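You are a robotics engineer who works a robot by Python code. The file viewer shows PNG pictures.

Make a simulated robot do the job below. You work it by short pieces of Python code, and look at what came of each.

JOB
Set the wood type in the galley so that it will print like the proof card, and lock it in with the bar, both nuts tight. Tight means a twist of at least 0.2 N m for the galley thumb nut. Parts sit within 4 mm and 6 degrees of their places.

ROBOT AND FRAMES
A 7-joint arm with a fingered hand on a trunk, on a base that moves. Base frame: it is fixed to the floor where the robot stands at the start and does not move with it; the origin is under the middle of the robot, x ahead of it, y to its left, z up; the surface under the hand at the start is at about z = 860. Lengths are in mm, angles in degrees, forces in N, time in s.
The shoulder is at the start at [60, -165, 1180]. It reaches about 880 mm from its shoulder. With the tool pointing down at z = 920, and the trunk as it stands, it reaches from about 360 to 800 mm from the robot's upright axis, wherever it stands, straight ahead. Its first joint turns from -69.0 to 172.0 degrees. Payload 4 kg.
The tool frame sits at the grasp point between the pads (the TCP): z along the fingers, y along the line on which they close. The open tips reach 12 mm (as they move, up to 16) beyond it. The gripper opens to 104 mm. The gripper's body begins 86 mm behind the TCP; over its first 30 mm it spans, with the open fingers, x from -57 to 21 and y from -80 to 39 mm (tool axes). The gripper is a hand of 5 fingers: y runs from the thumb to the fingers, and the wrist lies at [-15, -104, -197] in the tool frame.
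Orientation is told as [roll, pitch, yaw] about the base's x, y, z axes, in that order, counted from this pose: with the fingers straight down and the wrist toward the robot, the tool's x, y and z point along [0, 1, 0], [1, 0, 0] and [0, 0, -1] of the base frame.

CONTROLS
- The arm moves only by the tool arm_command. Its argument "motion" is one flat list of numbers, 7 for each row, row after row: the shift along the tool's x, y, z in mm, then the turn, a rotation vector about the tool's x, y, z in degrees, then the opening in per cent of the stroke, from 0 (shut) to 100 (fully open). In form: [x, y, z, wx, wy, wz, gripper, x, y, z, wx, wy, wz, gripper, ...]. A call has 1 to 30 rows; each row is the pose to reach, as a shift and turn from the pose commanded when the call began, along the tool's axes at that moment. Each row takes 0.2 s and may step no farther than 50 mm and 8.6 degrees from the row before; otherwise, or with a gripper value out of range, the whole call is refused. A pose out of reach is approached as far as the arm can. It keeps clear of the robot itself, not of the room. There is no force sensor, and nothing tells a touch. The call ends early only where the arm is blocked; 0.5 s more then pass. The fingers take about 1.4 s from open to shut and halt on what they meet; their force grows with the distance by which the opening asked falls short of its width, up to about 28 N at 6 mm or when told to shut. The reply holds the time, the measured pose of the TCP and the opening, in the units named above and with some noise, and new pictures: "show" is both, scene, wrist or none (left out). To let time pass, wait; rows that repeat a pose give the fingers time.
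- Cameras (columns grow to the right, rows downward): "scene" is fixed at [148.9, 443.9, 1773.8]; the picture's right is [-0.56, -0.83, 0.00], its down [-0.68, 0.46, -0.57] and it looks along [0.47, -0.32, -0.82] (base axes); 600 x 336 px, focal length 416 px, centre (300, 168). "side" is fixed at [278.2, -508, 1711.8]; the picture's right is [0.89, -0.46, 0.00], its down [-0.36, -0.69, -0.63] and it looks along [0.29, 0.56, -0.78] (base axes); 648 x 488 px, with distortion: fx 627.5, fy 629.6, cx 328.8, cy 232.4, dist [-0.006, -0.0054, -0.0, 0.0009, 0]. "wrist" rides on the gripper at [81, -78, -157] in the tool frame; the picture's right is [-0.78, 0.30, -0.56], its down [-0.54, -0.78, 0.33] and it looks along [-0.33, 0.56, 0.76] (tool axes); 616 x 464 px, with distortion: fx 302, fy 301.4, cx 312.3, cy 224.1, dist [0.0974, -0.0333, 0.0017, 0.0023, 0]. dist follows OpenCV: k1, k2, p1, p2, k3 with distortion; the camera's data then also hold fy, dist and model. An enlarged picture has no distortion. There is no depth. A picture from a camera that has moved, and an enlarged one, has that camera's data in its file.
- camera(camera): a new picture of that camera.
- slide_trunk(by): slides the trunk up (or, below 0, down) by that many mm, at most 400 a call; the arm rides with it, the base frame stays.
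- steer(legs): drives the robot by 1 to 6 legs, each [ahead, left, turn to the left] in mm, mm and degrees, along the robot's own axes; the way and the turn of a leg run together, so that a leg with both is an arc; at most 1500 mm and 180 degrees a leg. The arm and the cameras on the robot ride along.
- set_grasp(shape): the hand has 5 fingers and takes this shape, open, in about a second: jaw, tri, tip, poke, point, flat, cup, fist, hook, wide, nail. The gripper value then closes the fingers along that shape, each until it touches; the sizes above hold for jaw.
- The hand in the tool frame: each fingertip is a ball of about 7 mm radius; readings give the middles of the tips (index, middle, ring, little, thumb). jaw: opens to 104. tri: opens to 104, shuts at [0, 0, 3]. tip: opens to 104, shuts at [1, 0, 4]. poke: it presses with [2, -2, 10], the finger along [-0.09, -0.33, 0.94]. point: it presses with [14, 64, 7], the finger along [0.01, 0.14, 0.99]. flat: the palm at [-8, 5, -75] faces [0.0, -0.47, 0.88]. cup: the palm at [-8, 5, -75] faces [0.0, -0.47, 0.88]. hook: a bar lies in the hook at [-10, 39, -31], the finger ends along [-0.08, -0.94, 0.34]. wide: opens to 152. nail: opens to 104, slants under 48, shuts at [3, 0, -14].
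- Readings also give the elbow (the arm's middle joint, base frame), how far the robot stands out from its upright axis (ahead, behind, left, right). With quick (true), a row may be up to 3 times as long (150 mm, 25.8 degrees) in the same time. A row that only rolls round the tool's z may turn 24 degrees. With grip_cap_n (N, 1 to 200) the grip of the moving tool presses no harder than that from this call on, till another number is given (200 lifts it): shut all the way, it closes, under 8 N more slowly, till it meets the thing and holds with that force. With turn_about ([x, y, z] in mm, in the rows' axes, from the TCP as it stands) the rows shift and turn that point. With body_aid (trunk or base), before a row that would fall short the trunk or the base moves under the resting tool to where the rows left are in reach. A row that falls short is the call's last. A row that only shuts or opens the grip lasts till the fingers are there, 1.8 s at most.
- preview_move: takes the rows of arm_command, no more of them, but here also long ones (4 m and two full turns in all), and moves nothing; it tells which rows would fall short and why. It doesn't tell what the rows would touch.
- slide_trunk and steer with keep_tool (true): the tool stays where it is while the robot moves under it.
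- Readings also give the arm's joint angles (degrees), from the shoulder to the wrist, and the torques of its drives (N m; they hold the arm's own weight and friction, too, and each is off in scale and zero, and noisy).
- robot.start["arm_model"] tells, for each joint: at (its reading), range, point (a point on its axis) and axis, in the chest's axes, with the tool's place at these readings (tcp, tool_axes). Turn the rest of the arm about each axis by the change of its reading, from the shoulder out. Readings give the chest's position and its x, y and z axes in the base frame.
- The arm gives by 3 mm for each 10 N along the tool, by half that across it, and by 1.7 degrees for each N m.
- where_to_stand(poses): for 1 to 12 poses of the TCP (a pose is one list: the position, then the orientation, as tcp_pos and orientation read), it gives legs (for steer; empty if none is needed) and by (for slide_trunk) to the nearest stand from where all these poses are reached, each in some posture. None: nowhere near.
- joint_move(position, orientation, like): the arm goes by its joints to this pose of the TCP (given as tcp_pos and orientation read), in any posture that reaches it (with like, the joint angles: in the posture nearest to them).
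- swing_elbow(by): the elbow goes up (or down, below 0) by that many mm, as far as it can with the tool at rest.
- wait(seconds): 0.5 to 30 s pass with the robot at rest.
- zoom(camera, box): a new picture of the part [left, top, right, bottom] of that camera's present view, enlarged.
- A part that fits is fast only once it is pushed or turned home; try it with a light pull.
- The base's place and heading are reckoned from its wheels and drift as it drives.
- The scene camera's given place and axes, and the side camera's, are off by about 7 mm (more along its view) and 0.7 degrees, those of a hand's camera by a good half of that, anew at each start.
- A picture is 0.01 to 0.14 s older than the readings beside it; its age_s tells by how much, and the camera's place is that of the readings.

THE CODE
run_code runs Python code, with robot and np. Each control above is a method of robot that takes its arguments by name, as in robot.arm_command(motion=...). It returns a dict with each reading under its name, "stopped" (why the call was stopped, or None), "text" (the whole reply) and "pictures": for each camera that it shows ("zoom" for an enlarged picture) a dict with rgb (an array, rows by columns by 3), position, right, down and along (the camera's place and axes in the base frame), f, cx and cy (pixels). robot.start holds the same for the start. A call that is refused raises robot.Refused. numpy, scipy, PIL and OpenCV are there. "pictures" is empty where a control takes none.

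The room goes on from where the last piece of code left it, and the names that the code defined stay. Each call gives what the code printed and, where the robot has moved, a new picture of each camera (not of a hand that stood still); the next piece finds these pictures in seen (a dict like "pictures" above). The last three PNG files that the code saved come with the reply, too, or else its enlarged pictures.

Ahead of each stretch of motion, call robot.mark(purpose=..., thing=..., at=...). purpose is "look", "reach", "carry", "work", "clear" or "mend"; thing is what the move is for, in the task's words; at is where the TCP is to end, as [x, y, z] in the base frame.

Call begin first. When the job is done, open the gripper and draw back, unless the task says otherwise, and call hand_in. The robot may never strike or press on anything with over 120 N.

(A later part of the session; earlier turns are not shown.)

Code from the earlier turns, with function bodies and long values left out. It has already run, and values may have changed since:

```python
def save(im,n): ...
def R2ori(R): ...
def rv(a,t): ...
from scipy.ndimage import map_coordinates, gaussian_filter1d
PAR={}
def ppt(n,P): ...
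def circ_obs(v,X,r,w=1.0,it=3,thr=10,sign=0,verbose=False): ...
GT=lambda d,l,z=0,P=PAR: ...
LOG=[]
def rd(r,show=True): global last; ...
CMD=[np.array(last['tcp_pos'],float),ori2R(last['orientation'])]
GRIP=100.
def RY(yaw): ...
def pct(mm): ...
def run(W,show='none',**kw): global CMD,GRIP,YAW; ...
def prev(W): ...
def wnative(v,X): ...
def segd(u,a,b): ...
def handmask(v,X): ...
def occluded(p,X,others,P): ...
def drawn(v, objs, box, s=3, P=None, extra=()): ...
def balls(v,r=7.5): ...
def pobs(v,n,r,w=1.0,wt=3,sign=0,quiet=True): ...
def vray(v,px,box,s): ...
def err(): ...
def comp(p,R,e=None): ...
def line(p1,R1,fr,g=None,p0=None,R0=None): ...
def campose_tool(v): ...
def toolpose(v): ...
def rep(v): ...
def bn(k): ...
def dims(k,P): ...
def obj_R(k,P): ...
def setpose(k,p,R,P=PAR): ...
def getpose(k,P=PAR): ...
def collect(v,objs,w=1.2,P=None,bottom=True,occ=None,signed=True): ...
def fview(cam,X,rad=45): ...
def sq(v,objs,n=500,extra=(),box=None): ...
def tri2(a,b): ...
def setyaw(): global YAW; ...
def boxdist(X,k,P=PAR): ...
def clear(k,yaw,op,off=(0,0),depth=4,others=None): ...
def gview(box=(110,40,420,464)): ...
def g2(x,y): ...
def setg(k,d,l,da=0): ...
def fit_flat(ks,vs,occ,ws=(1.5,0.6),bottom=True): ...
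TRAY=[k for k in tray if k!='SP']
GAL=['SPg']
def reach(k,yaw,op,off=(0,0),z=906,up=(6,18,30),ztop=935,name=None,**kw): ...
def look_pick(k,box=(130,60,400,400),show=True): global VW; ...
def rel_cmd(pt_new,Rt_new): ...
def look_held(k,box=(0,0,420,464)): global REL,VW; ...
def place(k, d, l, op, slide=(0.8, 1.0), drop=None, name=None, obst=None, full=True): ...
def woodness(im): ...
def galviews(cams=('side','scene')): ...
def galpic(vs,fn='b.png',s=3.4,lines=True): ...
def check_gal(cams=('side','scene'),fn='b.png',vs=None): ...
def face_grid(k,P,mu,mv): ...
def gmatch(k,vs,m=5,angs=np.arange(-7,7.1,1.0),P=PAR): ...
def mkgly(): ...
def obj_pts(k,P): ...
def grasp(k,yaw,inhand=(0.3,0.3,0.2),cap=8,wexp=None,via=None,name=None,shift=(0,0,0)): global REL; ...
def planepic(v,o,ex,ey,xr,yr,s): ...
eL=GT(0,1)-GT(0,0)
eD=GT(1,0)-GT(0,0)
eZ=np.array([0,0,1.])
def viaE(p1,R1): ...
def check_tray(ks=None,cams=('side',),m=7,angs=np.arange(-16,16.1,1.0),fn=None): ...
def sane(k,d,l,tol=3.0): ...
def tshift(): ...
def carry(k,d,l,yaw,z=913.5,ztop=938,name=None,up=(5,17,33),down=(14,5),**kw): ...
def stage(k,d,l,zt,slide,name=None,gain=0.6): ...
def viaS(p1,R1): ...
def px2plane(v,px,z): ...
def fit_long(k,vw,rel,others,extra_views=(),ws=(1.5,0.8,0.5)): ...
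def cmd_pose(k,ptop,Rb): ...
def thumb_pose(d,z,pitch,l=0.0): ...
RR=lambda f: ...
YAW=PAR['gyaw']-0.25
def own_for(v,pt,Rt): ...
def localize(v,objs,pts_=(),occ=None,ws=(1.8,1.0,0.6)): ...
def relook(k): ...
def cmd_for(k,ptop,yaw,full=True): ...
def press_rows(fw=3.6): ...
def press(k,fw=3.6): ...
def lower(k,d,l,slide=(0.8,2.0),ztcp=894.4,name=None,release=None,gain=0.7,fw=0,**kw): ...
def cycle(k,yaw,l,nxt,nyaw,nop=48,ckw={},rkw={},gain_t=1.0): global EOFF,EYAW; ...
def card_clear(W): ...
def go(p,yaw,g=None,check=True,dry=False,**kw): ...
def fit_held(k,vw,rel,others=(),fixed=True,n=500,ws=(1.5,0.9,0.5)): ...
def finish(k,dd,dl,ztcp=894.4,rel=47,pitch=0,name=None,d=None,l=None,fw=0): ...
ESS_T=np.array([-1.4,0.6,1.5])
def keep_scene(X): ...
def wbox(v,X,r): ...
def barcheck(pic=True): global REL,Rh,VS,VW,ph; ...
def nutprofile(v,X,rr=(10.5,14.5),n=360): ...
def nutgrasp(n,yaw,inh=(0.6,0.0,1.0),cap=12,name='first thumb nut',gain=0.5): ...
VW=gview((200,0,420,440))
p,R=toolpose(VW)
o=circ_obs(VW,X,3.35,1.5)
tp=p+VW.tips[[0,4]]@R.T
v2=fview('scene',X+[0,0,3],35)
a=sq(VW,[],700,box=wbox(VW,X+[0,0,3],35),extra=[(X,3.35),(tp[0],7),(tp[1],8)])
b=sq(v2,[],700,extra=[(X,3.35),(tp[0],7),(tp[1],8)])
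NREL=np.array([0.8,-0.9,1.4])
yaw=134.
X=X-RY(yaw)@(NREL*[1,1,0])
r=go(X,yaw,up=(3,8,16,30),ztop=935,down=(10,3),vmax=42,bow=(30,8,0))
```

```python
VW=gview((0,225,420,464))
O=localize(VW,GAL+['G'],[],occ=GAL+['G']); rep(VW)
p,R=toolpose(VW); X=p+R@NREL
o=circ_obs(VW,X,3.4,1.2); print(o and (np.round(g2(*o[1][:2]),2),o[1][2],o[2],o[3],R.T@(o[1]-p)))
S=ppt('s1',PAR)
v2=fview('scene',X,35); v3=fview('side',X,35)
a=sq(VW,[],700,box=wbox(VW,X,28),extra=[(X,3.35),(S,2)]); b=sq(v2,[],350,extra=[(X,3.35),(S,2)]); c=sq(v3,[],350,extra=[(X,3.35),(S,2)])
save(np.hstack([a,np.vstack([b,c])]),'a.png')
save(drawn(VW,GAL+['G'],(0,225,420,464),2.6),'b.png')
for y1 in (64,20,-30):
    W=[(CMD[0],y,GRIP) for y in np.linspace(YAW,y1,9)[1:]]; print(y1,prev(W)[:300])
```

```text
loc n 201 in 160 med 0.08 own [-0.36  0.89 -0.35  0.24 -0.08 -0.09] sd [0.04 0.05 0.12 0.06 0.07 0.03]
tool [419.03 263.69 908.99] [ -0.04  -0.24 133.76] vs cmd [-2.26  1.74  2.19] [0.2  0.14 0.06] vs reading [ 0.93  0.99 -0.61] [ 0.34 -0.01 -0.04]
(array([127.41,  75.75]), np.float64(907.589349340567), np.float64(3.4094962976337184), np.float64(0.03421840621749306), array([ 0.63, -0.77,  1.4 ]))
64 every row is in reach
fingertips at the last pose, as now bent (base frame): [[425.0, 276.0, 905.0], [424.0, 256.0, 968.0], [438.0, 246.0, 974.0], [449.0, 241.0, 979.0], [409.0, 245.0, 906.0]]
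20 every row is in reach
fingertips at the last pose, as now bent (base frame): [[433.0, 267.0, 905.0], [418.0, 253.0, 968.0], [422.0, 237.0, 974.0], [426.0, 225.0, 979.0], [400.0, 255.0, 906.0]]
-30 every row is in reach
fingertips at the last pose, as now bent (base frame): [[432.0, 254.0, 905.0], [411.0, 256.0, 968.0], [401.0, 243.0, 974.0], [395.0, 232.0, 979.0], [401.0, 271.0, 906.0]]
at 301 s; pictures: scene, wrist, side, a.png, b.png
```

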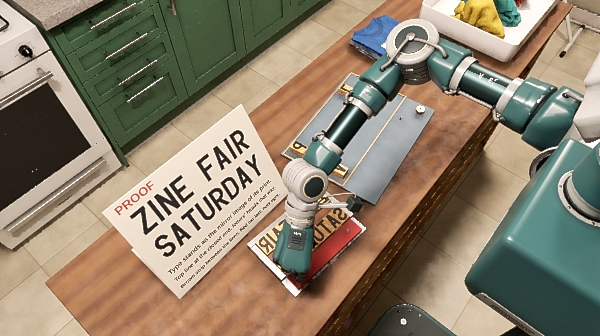

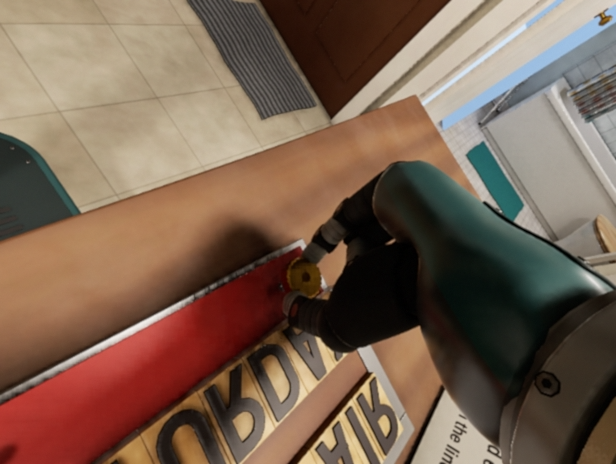

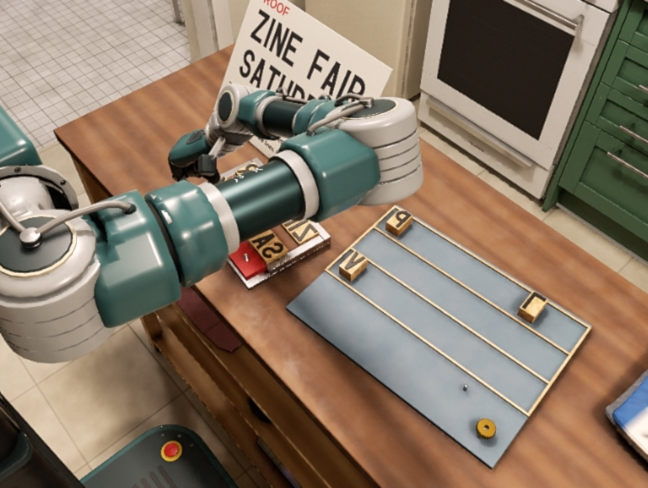

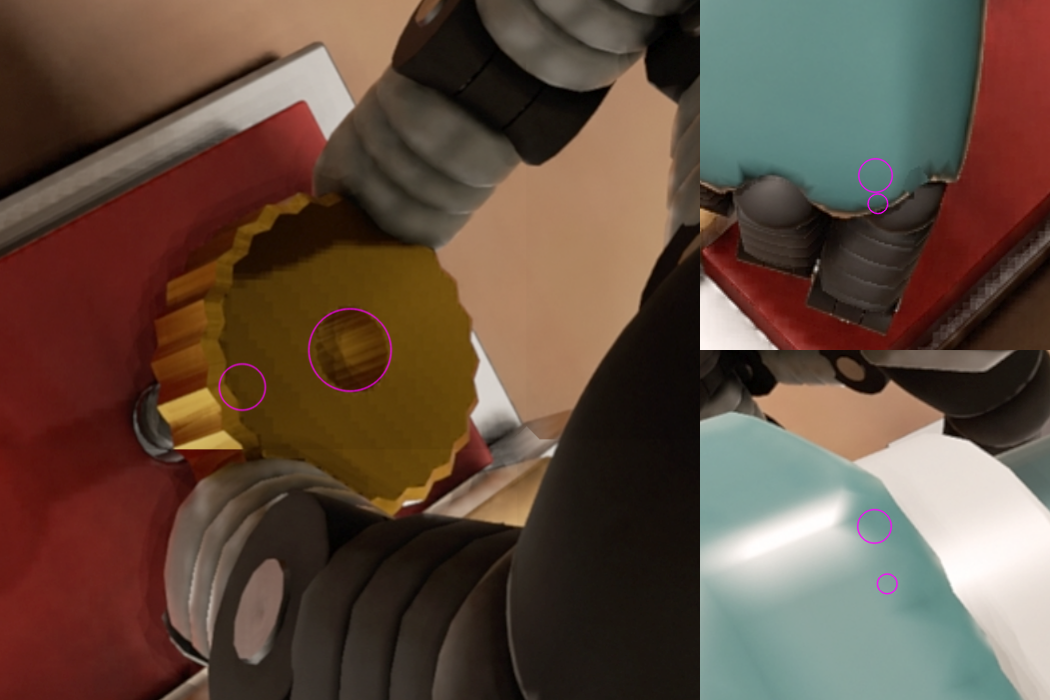

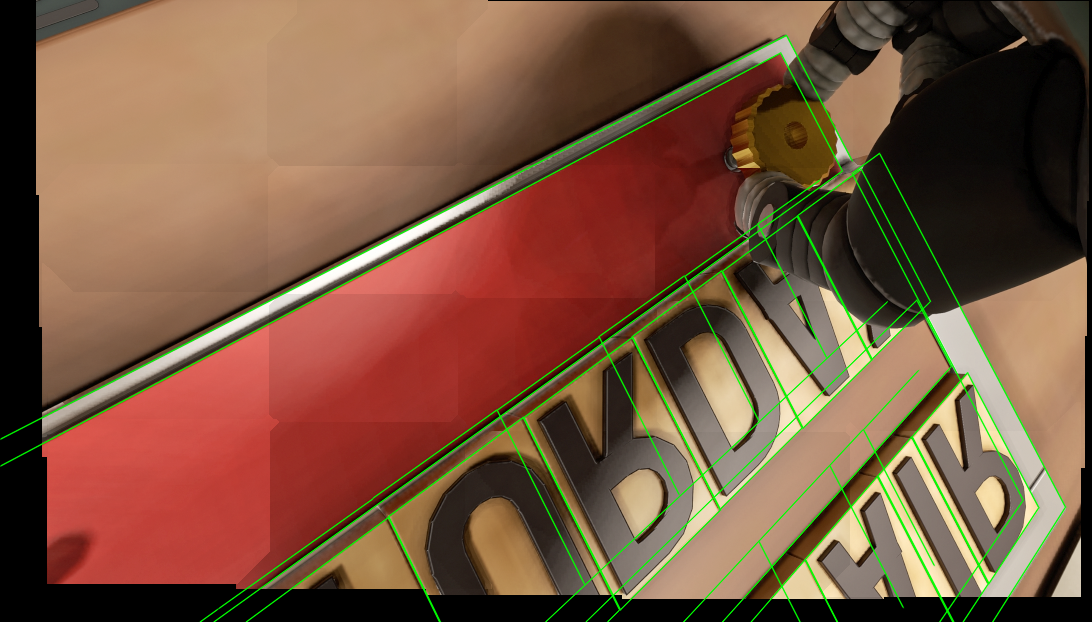

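```python
NREL=np.array([0.63,-0.77,1.4])
def nutphase(v,X):
    th=np.radians(np.arange(0,360,0.5)); U=np.stack([np.cos(th),np.sin(th),0*th],1)
    C=v.sample(X+11.9*U); C0=v.sample(X+10.6*U); dd=np.linalg.norm(C-C0,axis=1)
    ok=~np.isnan(dd)&(C0[:,0]>1.6*C0[:,2])&(C0[:,1]>0.55*C0[:,0])
    if v.cam=='wrist': ok&=~handmask(v,X+11.9*U)
    dd=np.nan_to_num(dd); m=gaussian_filter1d(dd,20,mode='wrap'); dn=(dd-m)/(m+4)
    z=-(dn*ok*np.exp(24j*th)).sum()/max(ok.sum(),1)
    return round(float(np.degrees(np.angle(z))/24%15),2),round(float(abs(z)),2),int(ok.sum())
def nutlook(s,guess=None,pic=True,held=True):
    global VW,NX,NREL
    VW=gview((0,120,440,464))
    O=localize(VW,GAL+['G'],[],occ=GAL+['G']); rep(VW)
    p,R=toolpose(VW); S=ppt(s,PAR); X=p+R@NREL if guess is None else np.r_[S[:2],guess]
    o=circ_obs(VW,X,3.4,1.5)
    if o is None: print('no bore'); NX=X
    else:
        X=o[1]; pc,_=VW.pose(); dv=X-pc; t=((S-pc)[:2]@dv[:2])/(dv[:2]@dv[:2]); Y=pc+t*dv; NX=Y
        print('bore at plane z',X[2].round(2),np.round(g2(*X[:2]),2),'r',round(o[2],2),round(o[3],3),'in tool',R.T@(X-p),'| on axis: top z',Y[2].round(2),'miss',np.linalg.norm((Y-S)[:2]).round(2),'in tool',R.T@(Y-p),'phase',nutphase(VW,X))
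    if pic: save(sq(VW,[],700,box=wbox(VW,X,28),extra=[(X,3.4)]),'a.png')
print(nutphase(VW,o[1]))
p,R=toolpose(VW); pt=np.r_[S[:2],898.5]-R@NREL
Rt=RY(R2ori(R)[2]); p1,R1=rel_cmd(pt,Rt); print(p1-CMD[0])
robot.mark(purpose='carry',thing='first thumb nut',at=[float(a) for a in pt])
r=run(line(p1,R1,[(.8,.2),(1,.45),(1,.7),(1,.9),1,1])); setyaw(); print(r['joint torques'])
nutlook('s1')
```

```text
(9.14, 0.35, 219)
[-0.17 -0.75 -9.09]
t 302.3 tcp [417.3, 262.5, 900.1] [0.1, -0.1, 133.7] err [-3.82  1.3   2.39] [ 0.21  0.28 -0.  ] w 19.3 tips [-0.2, 15.9, 4.2] [1.2, -19.4, 3.0] q [  85    9 -116   94  115  -36  -53] cz 1279.3
[10.49, 0.34, 5.51, 2.15, 0.13, 0.39, 0.16]
loc n 198 in 160 med 0.074 own [ 0.74  1.42  1.04  0.21  0.05 -0.11] sd [0.04 0.05 0.11 0.05 0.06 0.02]
tool [419.29 263.3  900.62] [  0.03  -0.31 133.74] vs cmd [-1.83  2.1   2.91] [0.41 0.38 0.04] vs reading [1.99 0.8  0.52] [0.2  0.1  0.04]
bore at plane z 899.22 [127.51  75.18] r 3.39 0.093 in tool [ 0.95 -0.72  1.4 ] | on axis: top z 899.47 miss 0.15 in tool [ 1.08 -0.84  1.15] phase (7.96, 0.44, 206)
at 302 s; pictures: scene, wrist, side, a.png
```

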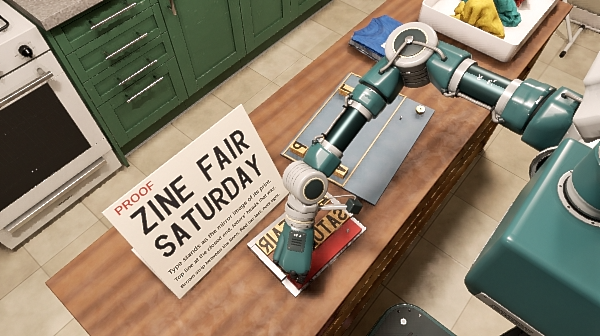

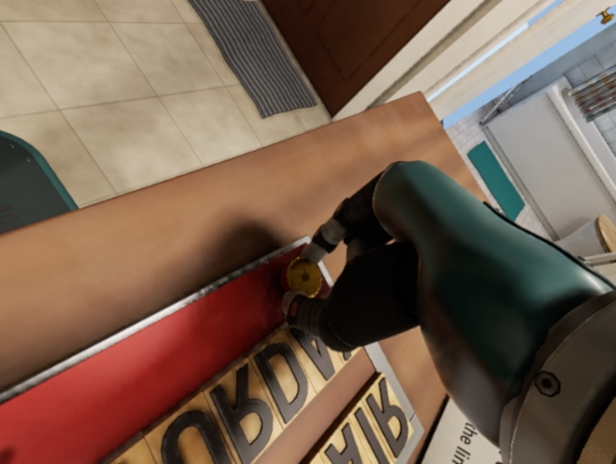

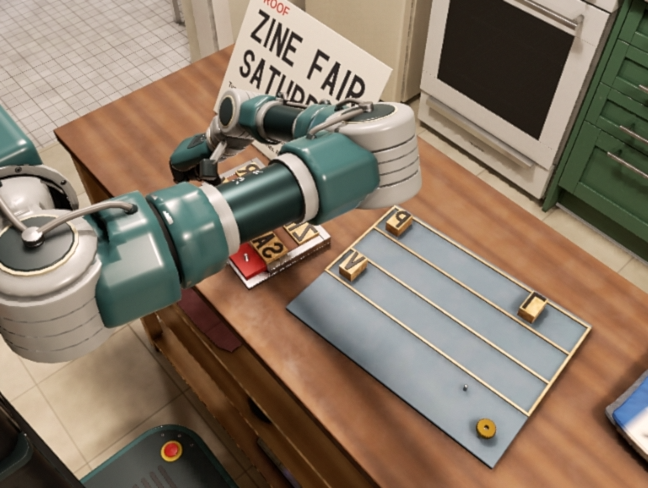

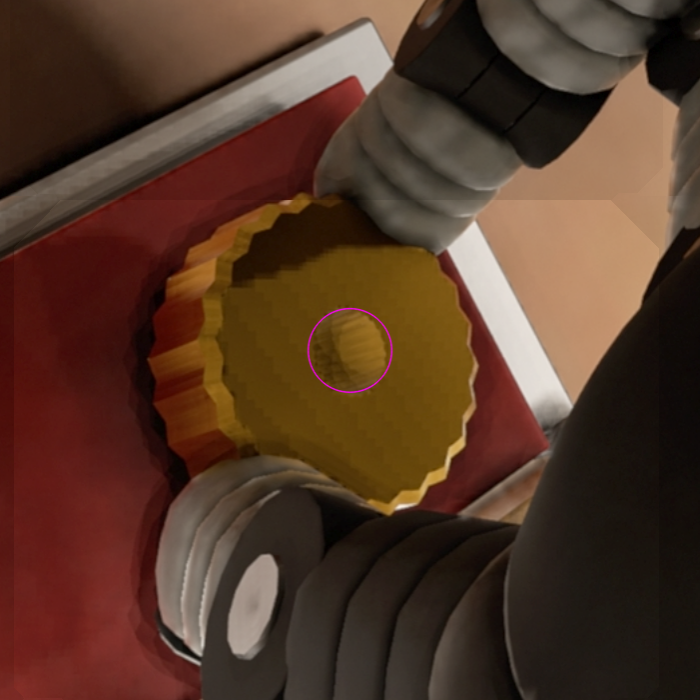

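```python
def orbit(dyaw,dz=0.,c=None,g=None,p0=None,R0=None,wmax=8.4,shift=(0,0,0)):
    p0=CMD[0] if p0 is None else p0; R0=CMD[1] if R0 is None else R0; g=GRIP if g is None else g
    c=np.array([NREL[0],NREL[1],0.]) if c is None else np.array(c,float); A=p0+R0@c
    n=int(np.ceil(abs(dyaw)/wmax)); W=[]
    for f in np.arange(1,n+1)/n:
        Rk=rv(eZ,np.radians(dyaw*f))@R0; W.append((A-Rk@c+[0,0,dz*f]+f*np.array(shift),Rk,g))
    return W
NREL=np.array([0.9,-0.75,1.3])
robot.mark(purpose='work',thing='first thumb nut',at=[float(S[0]),float(S[1]),900.])
W=orbit(-75,-1.2); r=run(W); YAW-=75; setyaw(); print(r['joint torques'],r['joints allow a turn about the tool\'s z of'])
nutlook('s1')
save(np.hstack([sq(fview('scene',NX,35),[],500),sq(fview('side',NX,35),[],500)]),'b.png')
```

```text
t 304.5 tcp [419.7, 260.0, 901.1] [0.4, 0.1, 59.0] err [-2.44 -0.21  4.59] [0.31 0.23 0.3 ] w 18.6 tips [0.6, 17.5, 3.6] [0.3, -18.2, 2.9] q [  66   14 -102  115   27  -68   69] cz 1279.2
[8.61, 0.11, 4.64, 3.69, -0.12, -0.11, 0.07] [110.0, -50.0]
loc n 152 in 110 med 0.119 own [0.73 0.55 0.09 0.06 0.09 0.53] sd [0.08 0.08 0.11 0.08 0.06 0.05]
tool [419.76 260.84 900.96] [ 0.62 -0.05 59.56] vs cmd [-2.38  0.63  4.45] [0.55 0.35 0.86] vs reading [ 0.06  0.84 -0.14] [0.24 0.11 0.56]
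bore at plane z 899.67 [127.75  75.23] r 3.43 0.029 in tool [1.43 0.65 1.31] | on axis: top z 899.62 miss 0.2 in tool [1.4  0.68 1.36] phase (10.72, 0.46, 91)
at 305 s; pictures: scene, wrist, side, a.png, b.png
```

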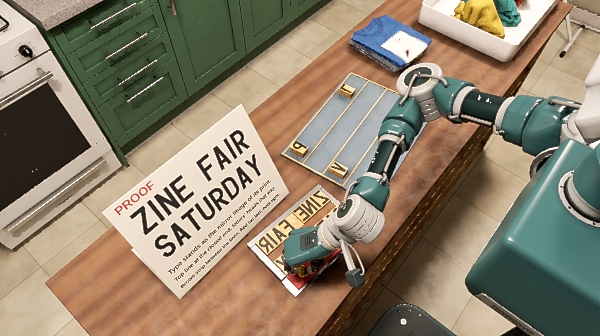

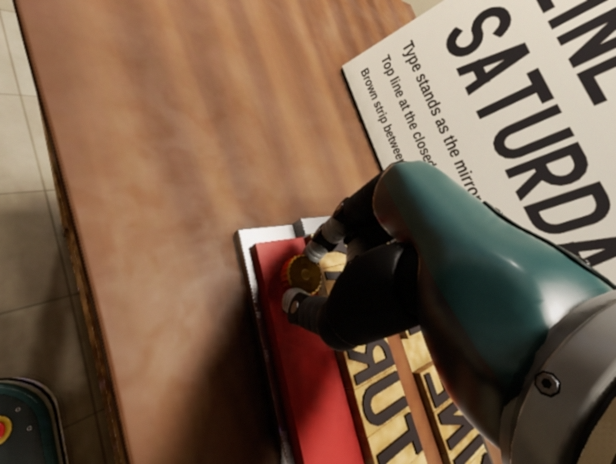

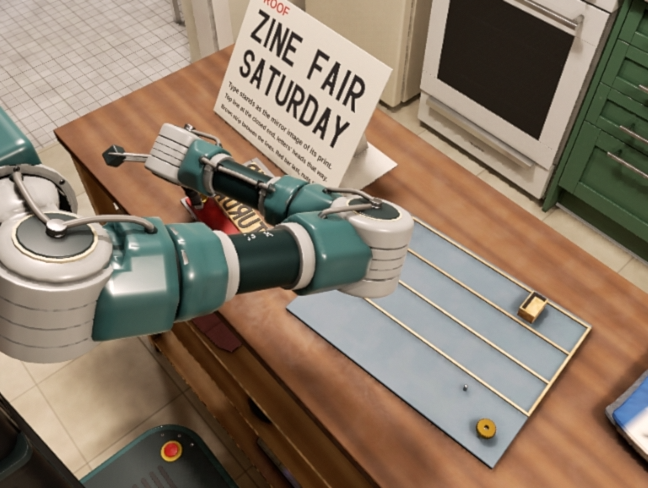

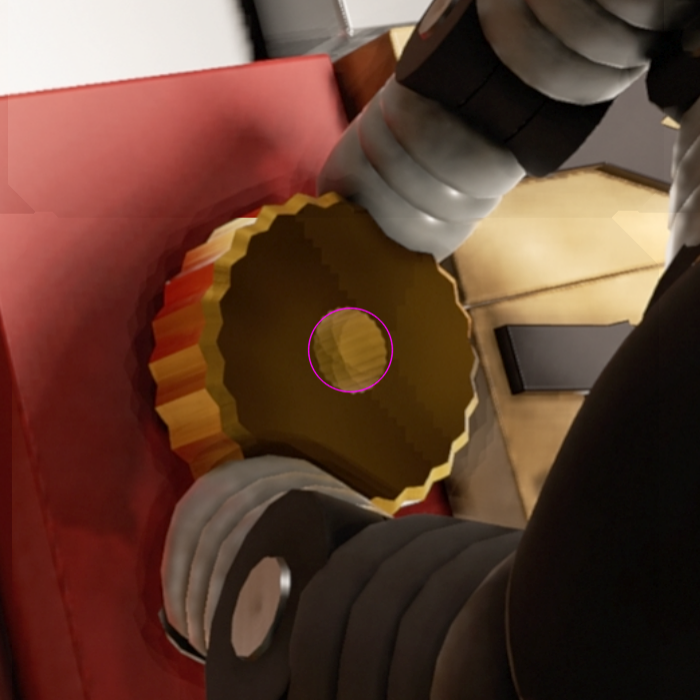

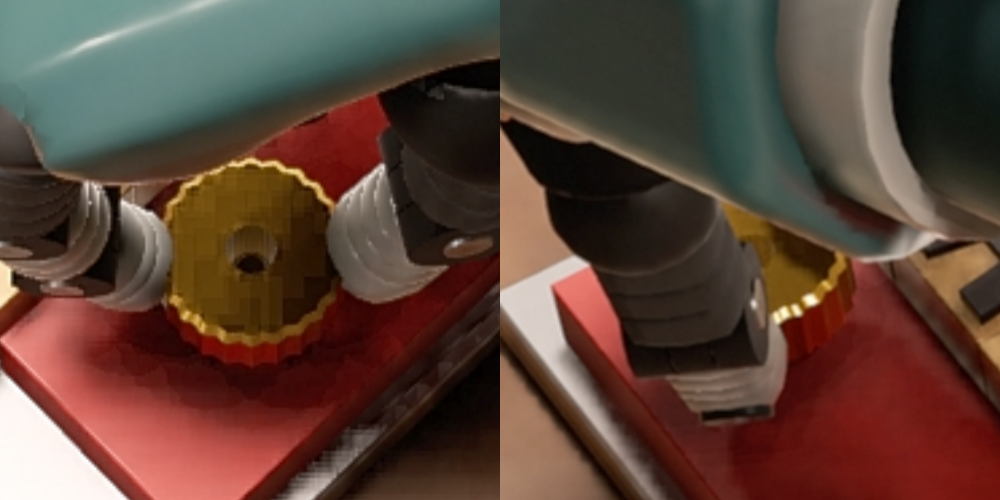

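```python
def star(th,r0=11.5,r1=12.25):
    u=(np.degrees(th)%15)/15; return r1+(r0-r1)*(1-np.abs(2*u-1))
def nutfit(v,X,phase=None,w=0.7,verbose=False):
    # centre of top face (in plane z=X[2]) and knurl phase from the star outline
    X=np.array(X,float); th=np.radians(np.arange(0,360,1.5)); U=np.stack([np.cos(th),np.sin(th),0*th],1)
    r=np.arange(9.5,14,0.05); C=v.sample(X+r[None,:,None]*U[:,None,:]); C0=np.nanmedian(C[:,:20],axis=1)
    ok=~np.isnan(C).any((1,2)); C=np.nan_to_num(C); C0=np.nan_to_num(C0)
    ok&=(C0[:,0]>1.5*C0[:,2]+3)&(C0[:,1]>0.55*C0[:,0])&(np.abs(C[:,:16]-C0[:,None]).max((1,2))<30)
    if v.cam=='wrist': ok&=~handmask(v,X+12.5*U)
    G=np.linalg.norm(gaussian_filter1d(C,2,axis=1,order=1),axis=2); G=G/(G.max(1,keepdims=True)+1.0)
    G=gaussian_filter1d(G,1.5,axis=1)[ok]; t=th[ok]; Uo=U[ok]
    if ok.sum()<25: return None
    def sc(z):
        rr=star(t-np.radians(z[2]))+Uo[:,:2]@z[:2]; return -map_coordinates(G,[np.arange(len(t)),(rr-r[0])/0.05],order=1,mode='nearest').mean()
    c=sorted((sc(np.array([a,b,ph])),a,b,ph) for a in np.arange(-w,w+.01,0.2) for b in np.arange(-w,w+.01,0.2) for ph in np.arange(0,15,1.25))
    from scipy.optimize import minimize
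    s=minimize(sc,c[0][1:],method='Nelder-Mead',options=dict(xatol=0.005,fatol=1e-5,initial_simplex=np.array(c[0][1:])+np.vstack([np.zeros(3),np.diag([.1,.1,.6])])))
    X[:2]+=s.x[:2]; return X,s.x[2]%15,-s.fun,int(ok.sum())
def onaxis(v,X,S):
    pc,_=v.pose(); dv=X-pc; t=((S-pc)[:2]@dv[:2])/(dv[:2]@dv[:2]); Y=pc+t*dv; return Y[2],np.cross(np.r_[dv[:2],0]/np.linalg.norm(dv[:2]),np.r_[(Y-S)[:2],0])[2]
def nutrep(vs,s,z):
    S=ppt(s,PAR); X=np.r_[S[:2],z]
    for v in vs:
        o=circ_obs(v,X,3.38,0.9); f=nutfit(v,X)
        print(v.cam,'bore',o and (np.round(onaxis(v,o[1],S),2),round(o[2],2),round(o[3],2)),'star',f and (np.round(onaxis(v,f[0],S),2),'phase',round(f[1],2),round(f[2],2),f[3]))
v=fview('side',ppt('n2',PAR),22); print(nutfit(v,ppt('n2',PAR)),ppt('n2',PAR))
V2=fview('scene',NX,25); V3=fview('side',NX,25)
nutrep([VW,V2,V3],'s1',899.5)
save(np.hstack([planepic(v,np.r_[S[:2],899.5],-eL,-eD if eD@np.array([1,0,0])<0 else eD,(-18,18),(-18,18),14) for v in (VW,V2,V3)]),'a.png')
```

```text
(array([ 625.26, -299.61,  883.43]), np.float64(6.942697529317568), np.float64(0.532925220415133), 240) [ 625.31 -299.64  883.43]
wrist bore (array([899.62,   0.2 ]), np.float64(3.43), np.float64(0.02)) star (array([899.68,   0.14]), 'phase', np.float64(11.18), np.float64(0.71), 34)
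scene bore (array([899.51,  -0.06]), np.float64(3.38), np.float64(0.08)) star (array([899.58,   0.1 ]), 'phase', np.float64(10.0), np.float64(0.61), 154)
side bore (array([899.62,  -0.65]), np.float64(3.0), np.float64(0.18)) star (array([899.38,   0.1 ]), 'phase', np.float64(11.08), np.float64(0.3), 128)
at 305 s; pictures: a.png
```

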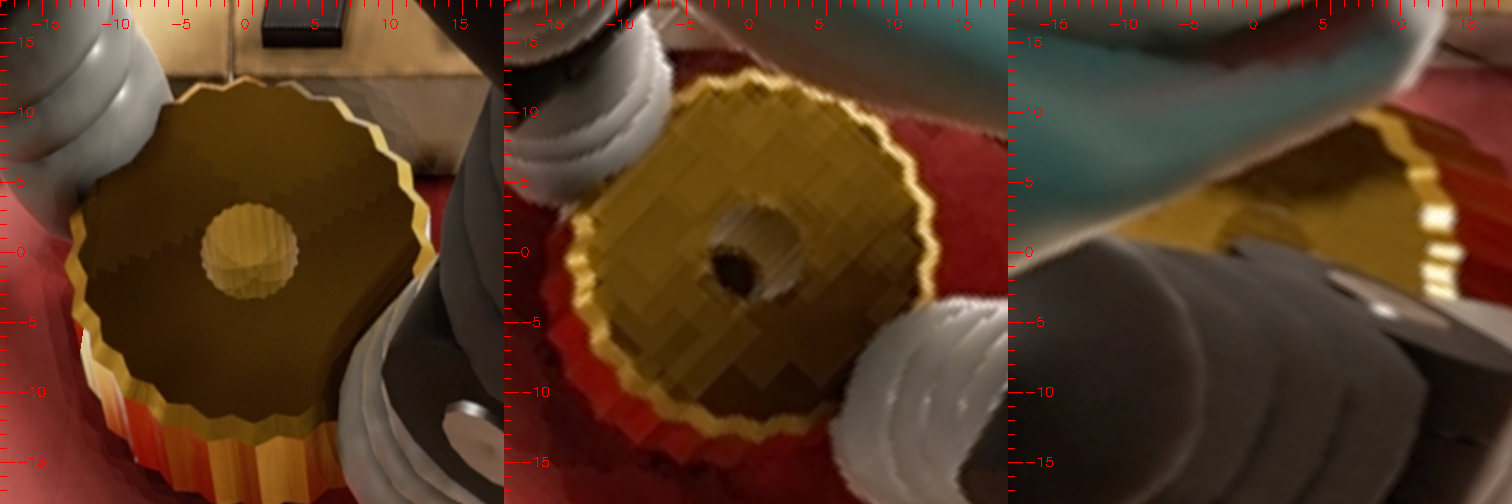

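```python
NC=np.array([0.7,-0.6,0.])
ETAB={'s1':[(59,(-2.4,0.6,2.3)),(134,(-2.2,1.7,2.2))]}
def npose(s,yaw,z,g):
    T=ETAB[s]; e=np.array([np.interp(yaw,[a for a,b in T],[b[i] for a,b in T]) for i in range(3)])
    return (np.r_[ppt(s,PAR)[:2],z]-RY(yaw)@NC-e,RY(yaw-0.3),g)
def sweep(s,y0,y1,z0,z1,g,wmax=8.4):
    n=int(np.ceil(abs(y1-y0)/wmax)); return [npose(s,y0+(y1-y0)*f,z0+(z1-z0)*f,g) for f in np.arange(1,n+1)/n]
OP=pct(33)
def cycle(s,ycur,z,press=1.5,ya=130,yb=64,first=False):
    W=[(CMD[0],CMD[1],OP)] if first else [npose(s,ycur,z-press,OP)]
    W+=sweep(s,ycur,ya,z,z,OP)+[npose(s,ya,z,0)]+[npose(s,ya-3,z-0.7*press,0)]+sweep(s,ya-3,yb,z-press,z-press,0)
    return W
robot.mark(purpose='work',thing='first thumb nut',at=[float(S[0]),float(S[1]),900.])
W=cycle('s1',59,900.,first=True); r=run(W,grip_cap_n=12); YAW=64; setyaw(); print(r['joint torques'])
nutrep([fview('scene',NX,25),fview('side',NX,25)],'s1',899.3)
W=cycle('s1',64,900.,first=True); r=run(W); setyaw(); print(r['joint torques'])
nutlook('s1'); V2=fview('scene',NX,25); V3=fview('side',NX,25); nutrep([VW,V2,V3],'s1',NX[2])
save(np.hstack([planepic(v,np.r_[S[:2],NX[2]],-eL,-eD if eD@np.array([1,0,0])<0 else eD,(-25,25),(-25,25),10) for v in (VW,V2,V3)]),'a.png')
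```

```text
t 310.9 tcp [418.1, 261.1, 900.1] [0.2, 0.0, 63.7] err [-4.12 -0.41  3.89] [0.09 0.18 0.  ] w 23.4 tips [0.4, 16.6, 3.7] [-0.4, -18.0, 2.9] q [  66   15 -102  114   28  -64   64] cz 1279.3
[9.35, -1.38, 6.16, 3.88, -0.96, 0.63, 0.24]
scene bore (array([899.4 ,  -0.02]), np.float64(3.37), np.float64(0.09)) star (array([899.32,   0.11]), 'phase', np.float64(2.0), np.float64(0.49), 144)
side bore (array([899.38,  -0.02]), np.float64(3.49), np.float64(0.17)) star (array([898.96,   0.83]), 'phase', np.float64(2.67), np.float64(0.25), 115)
t 316.9 tcp [418.3, 260.7, 900.4] [0.2, 0.0, 63.8] err [-3.92 -0.81  4.19] [0.09 0.18 0.1 ] w 21.7 tips [-0.6, 17.2, 4.9] [-0.1, -18.3, 2.2] q [  67   15 -102  114   28  -64   64] cz 1278.9
[9.54, -0.01, 4.88, 3.99, -0.58, -0.08, 0.11]
loc n 167 in 109 med 0.116 own [ 2.07  2.16 -1.19 -0.31 -0.04  0.74] sd [0.08 0.07 0.1  0.08 0.06 0.04]
tool [419.76 262.27 898.77] [ 0.03  0.1  64.7 ] vs cmd [-2.46  0.76  2.56] [-0.08  0.07  1.  ] vs reading [ 1.46  1.57 -1.63] [-0.17 -0.11  0.9 ]
bore at plane z 897.47 [126.58  75.98] r 3.44 0.06 in tool [0.22 0.77 1.3 ] | on axis: top z 899.27 miss 0.72 in tool [ 1.12 -0.13 -0.5 ] phase (0.35, 0.7, 123)
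wrist bore (array([899.28,   0.73]), np.float64(3.41), np.float64(0.07)) star (array([899.23,   0.69]), 'phase', np.float64(2.69), np.float64(0.74), 38)
scene bore (array([899.35,  -0.02]), np.float64(3.36), np.float64(0.09)) star (array([899.28,   0.12]), 'phase', np.float64(0.6), np.float64(0.49), 146)
side bore (array([898.91,   0.66]), np.float64(4.24), np.float64(0.18)) star (array([899.02,  -0.11]), 'phase', np.float64(2.19), np.float64(0.28), 134)
at 317 s; pictures: scene, wrist, side, a.png
```

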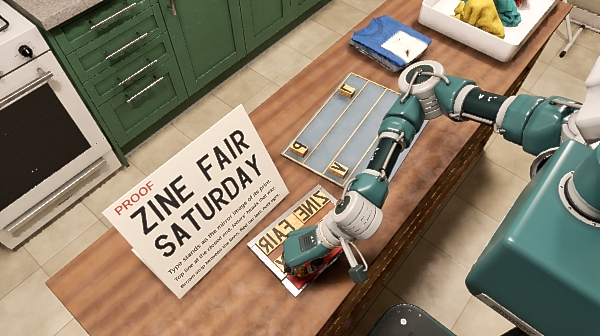

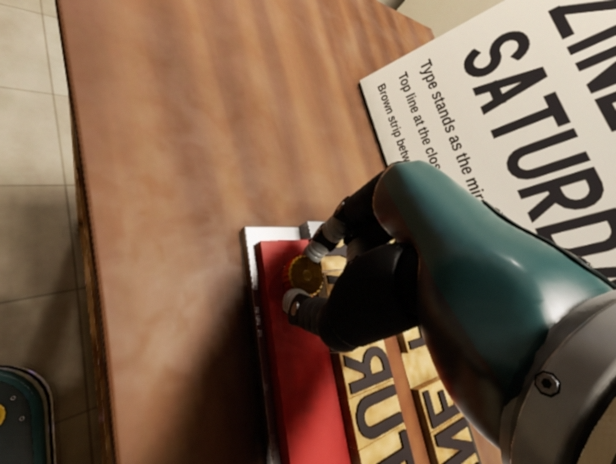

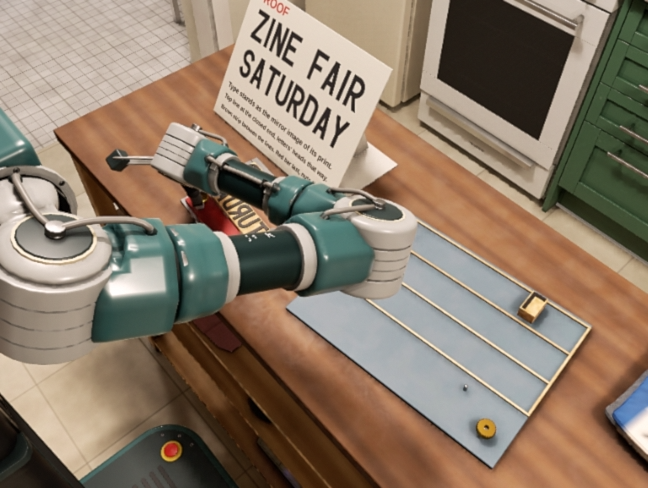

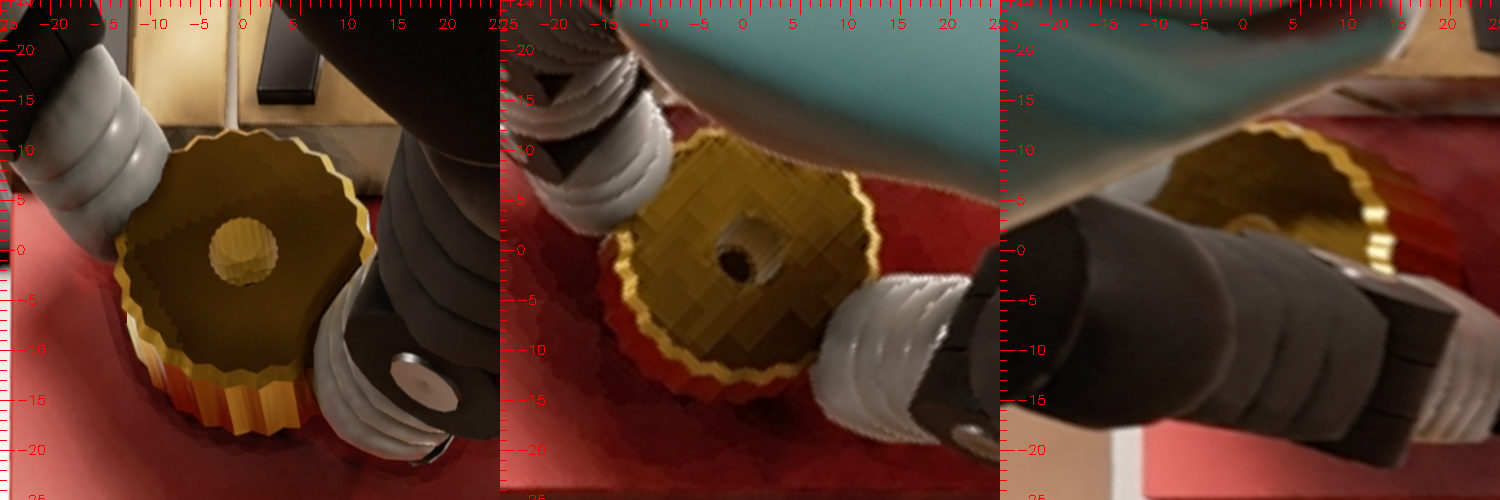

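```python
save(drawn(VW,['Yg','A3g','Dg','R1g','Ug','BARg','G'],(220,200,420,464),4.5),'a.png')
v=fview('scene',GT(100,80,890),60); save(sq(v,['Yg','A3g','BARg','G'],900),'b.png')
for L in LOG[-6:]: print(L['t'],L['joint torques'],L['gripper_width'],L['fingertips'][0],L['fingertips'][4])
```

```text
295.7 [7.16, 1.58, 5.57, 0.77, 0.37, 0.24, 0.14] 20.3 [-0.2, 15.9, 4.2] [-0.2, -18.9, 3.8]
301.0 [10.97, 0.24, 5.74, 1.11, 0.3, 0.45, 0.13] 20.3 [-0.2, 15.9, 4.2] [-0.2, -18.9, 3.8]
302.3 [10.49, 0.34, 5.51, 2.15, 0.13, 0.39, 0.16] 19.3 [-0.2, 15.9, 4.2] [1.2, -19.4, 3.0]
304.5 [8.61, 0.11, 4.64, 3.69, -0.12, -0.11, 0.07] 18.6 [0.6, 17.5, 3.6] [0.3, -18.2, 2.9]
310.9 [9.35, -1.38, 6.16, 3.88, -0.96, 0.63, 0.24] 23.4 [0.4, 16.6, 3.7] [-0.4, -18.0, 2.9]
316.9 [9.54, -0.01, 4.88, 3.99, -0.58, -0.08, 0.11] 21.7 [-0.6, 17.2, 4.9] [-0.1, -18.3, 2.2]
at 317 s; pictures: a.png, b.png
```

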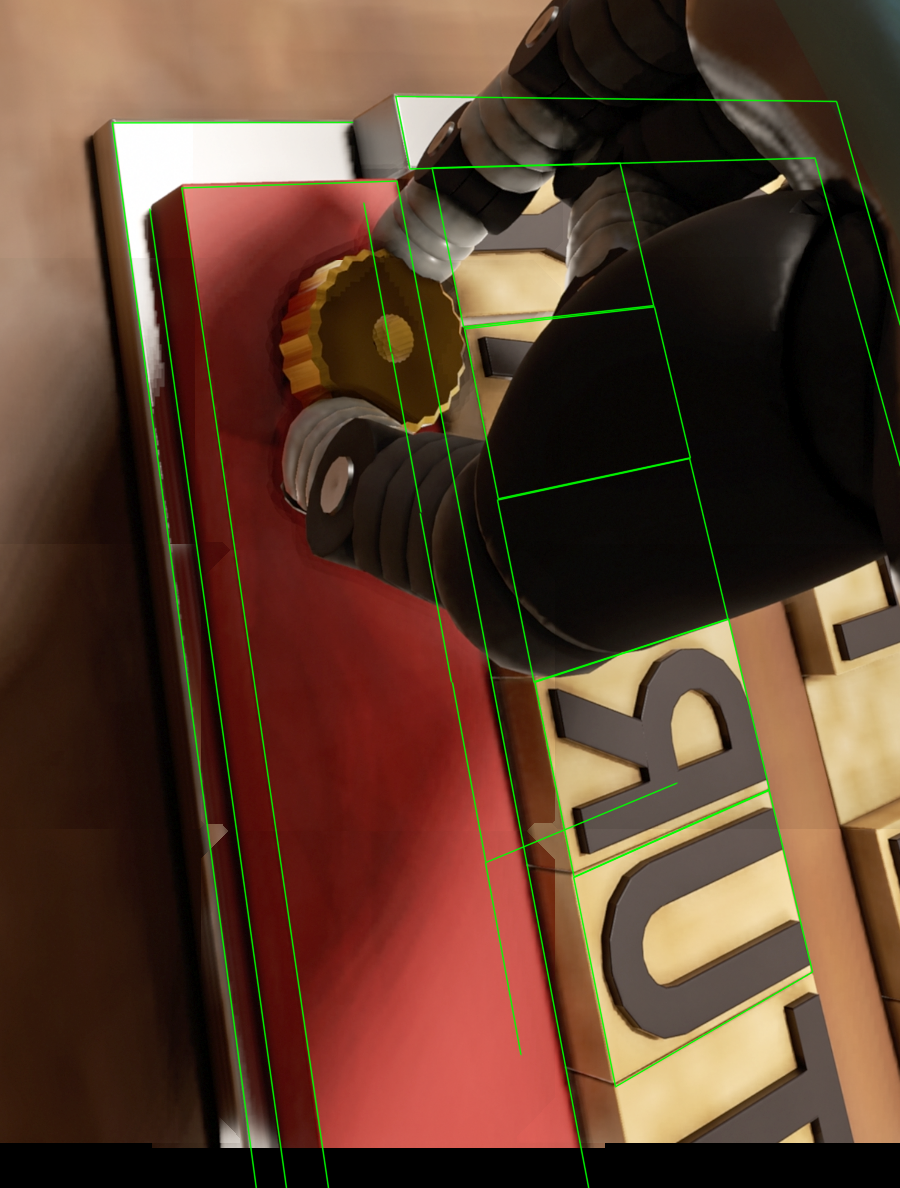

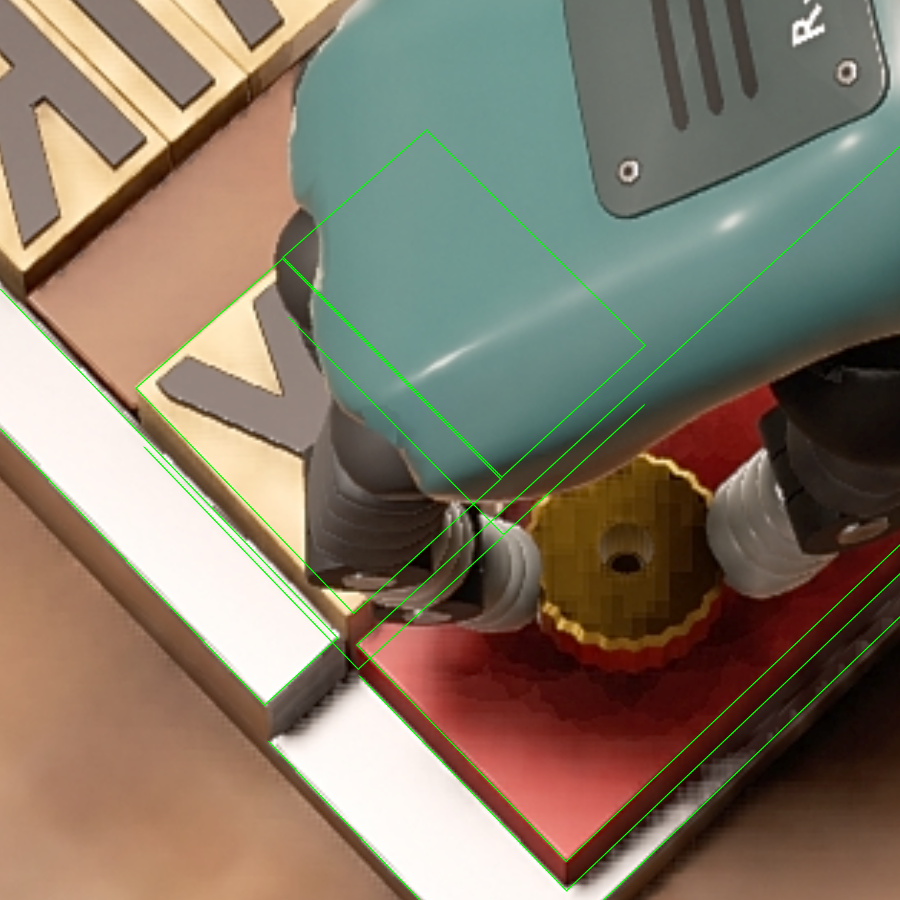

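```python
from scipy.optimize import minimize
def nutz(v,s,z0,span=1.5,mask=None):
    S=ppt(s,PAR); th=np.radians(np.arange(0,360,1.5)); U=np.stack([np.cos(th),np.sin(th),0*th],1); pc,_=v.pose()
    X=np.r_[S[:2],z0]; f=nutfit(v,X,w=0.6 if span<2 else 1.4)
    if f is None: return None
    return round(onaxis(v,f[0],S)[0],2),round(onaxis(v,f[0],S)[1],2),round(f[1],1),round(f[2],2),f[3]
V2a,V3a=V2,V3
robot.mark(purpose='work',thing='first thumb nut',at=[float(S[0]),float(S[1]),901.5])
p1=CMD[0]+[0,0,3.8]; r=run(line(p1,CMD[1],[.5,1,1])); print(r['joint torques'])
V2=fview('scene',NX,25); V3=fview('side',NX,25); nutrep([V2,V3],'s1',899.3)
ex=np.array([1.,0,0]); ey=np.array([0,1.,0])
save(np.vstack([np.hstack([planepic(v,np.r_[S[:2],899.3],ex,ey,(-20,20),(-20,20),12) for v in vv]) for vv in((V2a,V3a),(V2,V3))]),'a.png')
```

```text
t 317.6 tcp [418.9, 261.1, 899.6] [0.0, 0.1, 63.9] err [-3.32 -0.41 -0.41] [-0.09  0.04  0.2 ] w 21.2 tips [-0.6, 17.2, 4.9] [-0.1, -18.3, 2.2] q [  67   15 -102  114   29  -64   64] cz 1278.5
[11.67, -0.76, 7.2, 4.81, -1.03, 0.25, 0.16]
scene bore (array([899.34,  -0.01]), np.float64(3.39), np.float64(0.06)) star (array([899.34,   0.1 ]), 'phase', np.float64(14.5), np.float64(0.46), 130)
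side bore (array([899.17,  -0.02]), np.float64(3.56), np.float64(0.1)) star (array([899.09,  -0.03]), 'phase', np.float64(0.55), np.float64(0.31), 146)
at 318 s; pictures: scene, wrist, side, a.png
```

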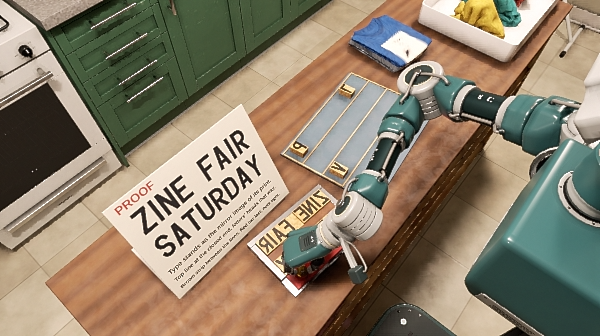

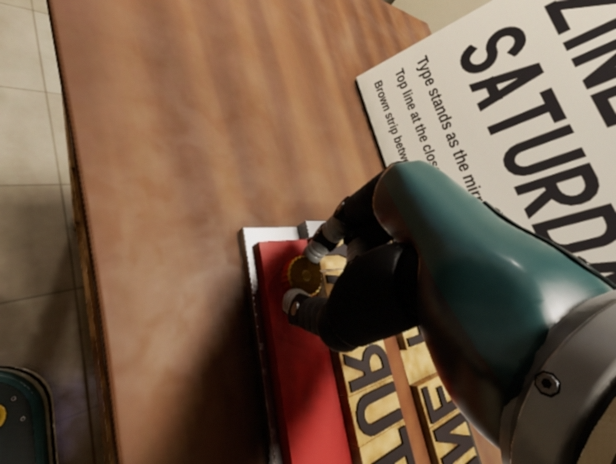

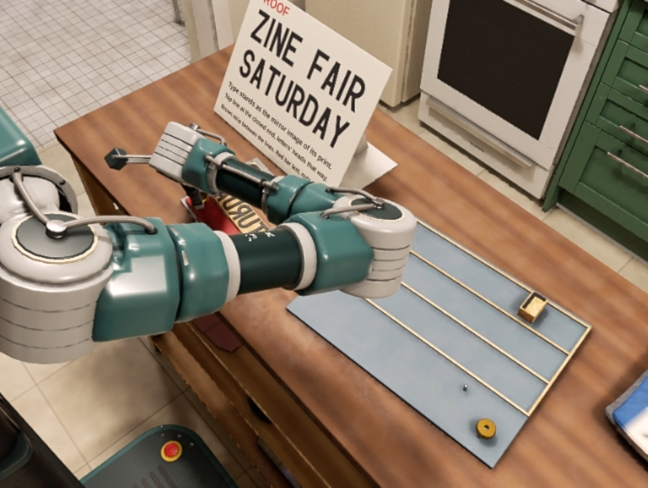

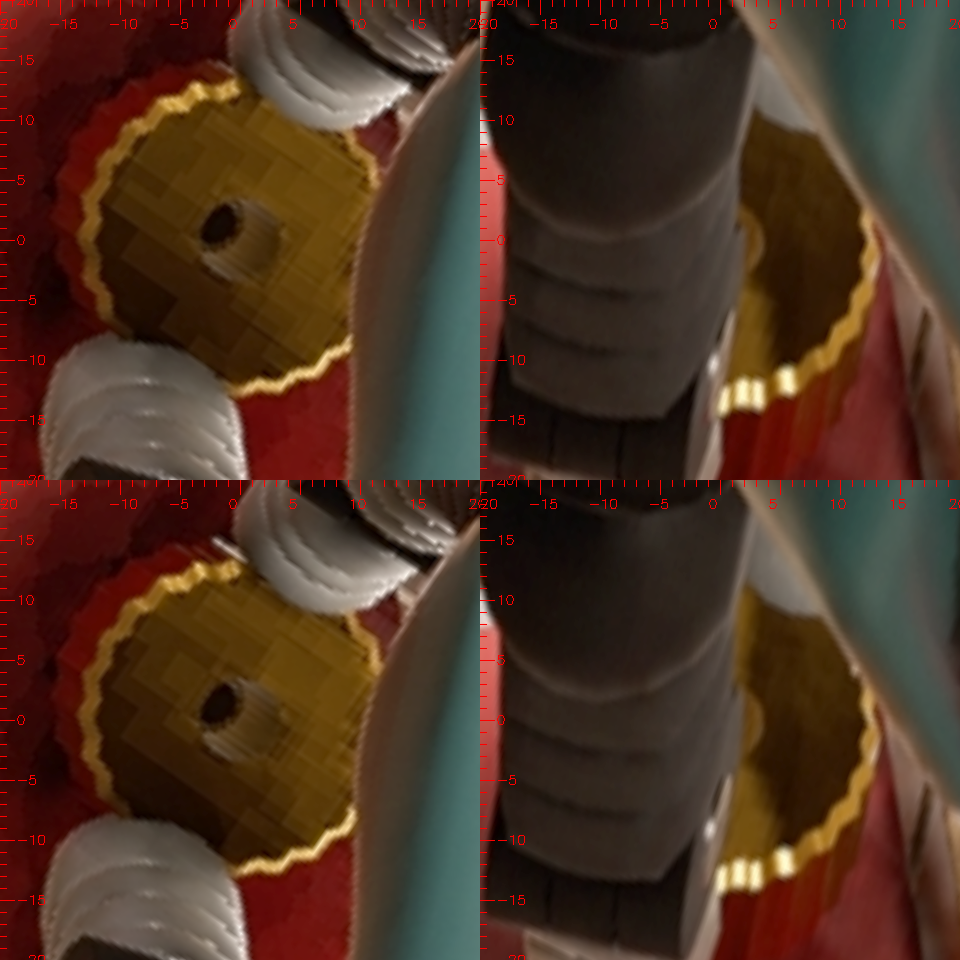

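```python
robot.mark(purpose='reach',thing='first thumb nut',at=[float(S[0]),float(S[1]),917.])
p0=CMD[0].copy(); R0=CMD[1]
r=run([(p0+[0,0,0.3],R0,pct(29)),(p0+[0,0,1.5],R0,pct(30)),(p0+[0,0,8],R0,pct(31)),(p0+[0,0,16],R0,pct(34))])
r=rd(robot.set_grasp(shape='poke')); GRIP=100; print(r['text'])
VW=gview((150,120,440,464)); p,R=toolpose(VW)
X=np.r_[S[:2],899.3]
a=sq(VW,[],700,box=wbox(VW,X+[0,0,10],50)); b=sq(fview('scene',X+[0,0,10],50),[],700); c=sq(fview('side',X+[0,0,10],50),[],700)
save(np.hstack([a,b,c]),'a.png')
```

```text
t 319.6 tcp [418.5, 260.5, 918.9] [0.1, 0.0, 64.0] err [-3.72 -1.01  2.89] [0.04 0.09 0.3 ] w 34.9 tips [-0.4, 24.6, 4.7] [-0.1, -25.2, 2.7] q [  68   15 -101  116   31  -66   64] cz 1279.4
t 321.2 stop None tcp [418.5, 260.2, 918.9] [0.1, -0.1, 64.0] w 0.0 q [68.3, 14.9, -100.8, 116.1, 31.1, -65.8, 63.6]
t: 321.2
tcp_pos: [418.5, 260.2, 918.9]
orientation: [0.1, -0.1, 64.0]
gripper_width: 0.0
shape: poke
fingertips: [[3.0, 4.2, 4.1], [-8.9, -3.0, -42.0], [-24.2, -6.8, -52.7], [-37.1, -8.4, -57.9], [11.1, -0.2, -39.3]]
joint angles: [68.3, 14.9, -100.8, 116.1, 31.1, -65.8, 63.6]
joint torques: [9.88, -0.62, 5.43, 4.15, -0.57, 0.34, 0.13]
elbow: [520.6, -127.7, 1152.5]
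trunk travel left (down, up): [-775.0, 135.0]
robot x, y, heading: [103.3, 8.4, 14.9]
stands out: [444.0, 240.0, 240.0, 298.0]
chest position: [110.5, 4.5, 1279.4]
chest axes: [[0.9671, 0.2545, -0.0024], [-0.2545, 0.9671, 0.0011], [0.0026, -0.0004, 1.0]]
at 321 s; pictures: scene, wrist, side
```

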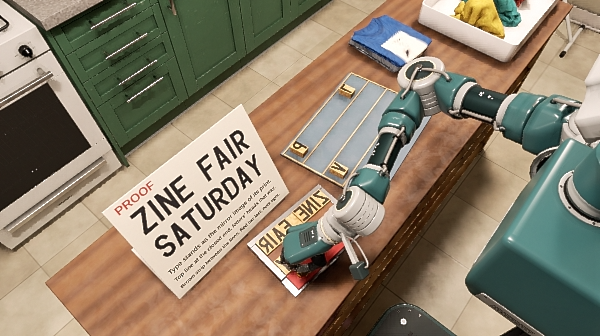

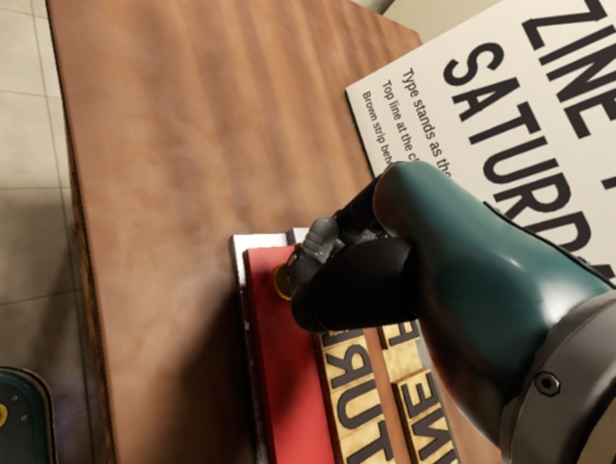

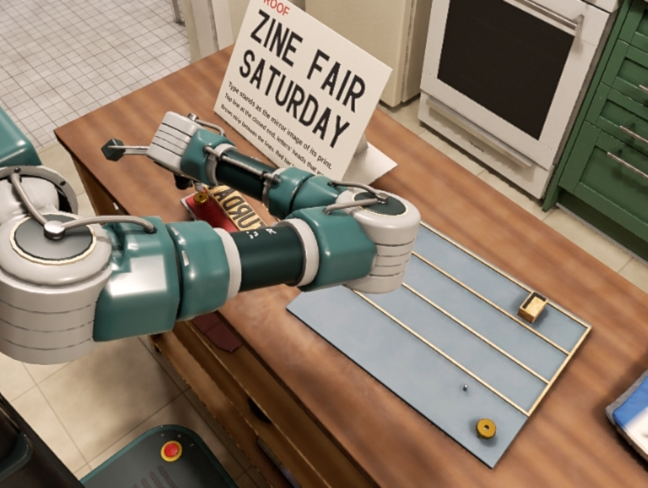

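```python
VW=gview((150,120,440,464)); p,R=toolpose(VW); tip=p+R@VW.tips[0]
X=np.r_[S[:2],899.3]; V2=fview('scene',X+[0,0,10],40); V3=fview('side',X+[0,0,10],40)
ex_=[(tip,7),(X,3.4)]
a=sq(VW,[],600,box=wbox(VW,X+[0,0,10],40),extra=ex_); b=sq(V2,[],600,extra=ex_); c=sq(V3,[],600,extra=ex_)
save(np.hstack([a,b,c]),'a.png'); nutrep([V2,V3],'s1',899.3); print(tip,S)
```

```text
scene bore (array([900.18,   1.58]), np.float64(4.26), np.float64(0.27)) star None
side bore (array([899.2 ,  -0.14]), np.float64(3.34), np.float64(0.03)) star (array([899.23,  -0.03]), 'phase', np.float64(0.29), np.float64(0.54), 229)
[416.8  265.67 914.21] [418.94 261.95 891.58]
at 321 s; pictures: a.png
```

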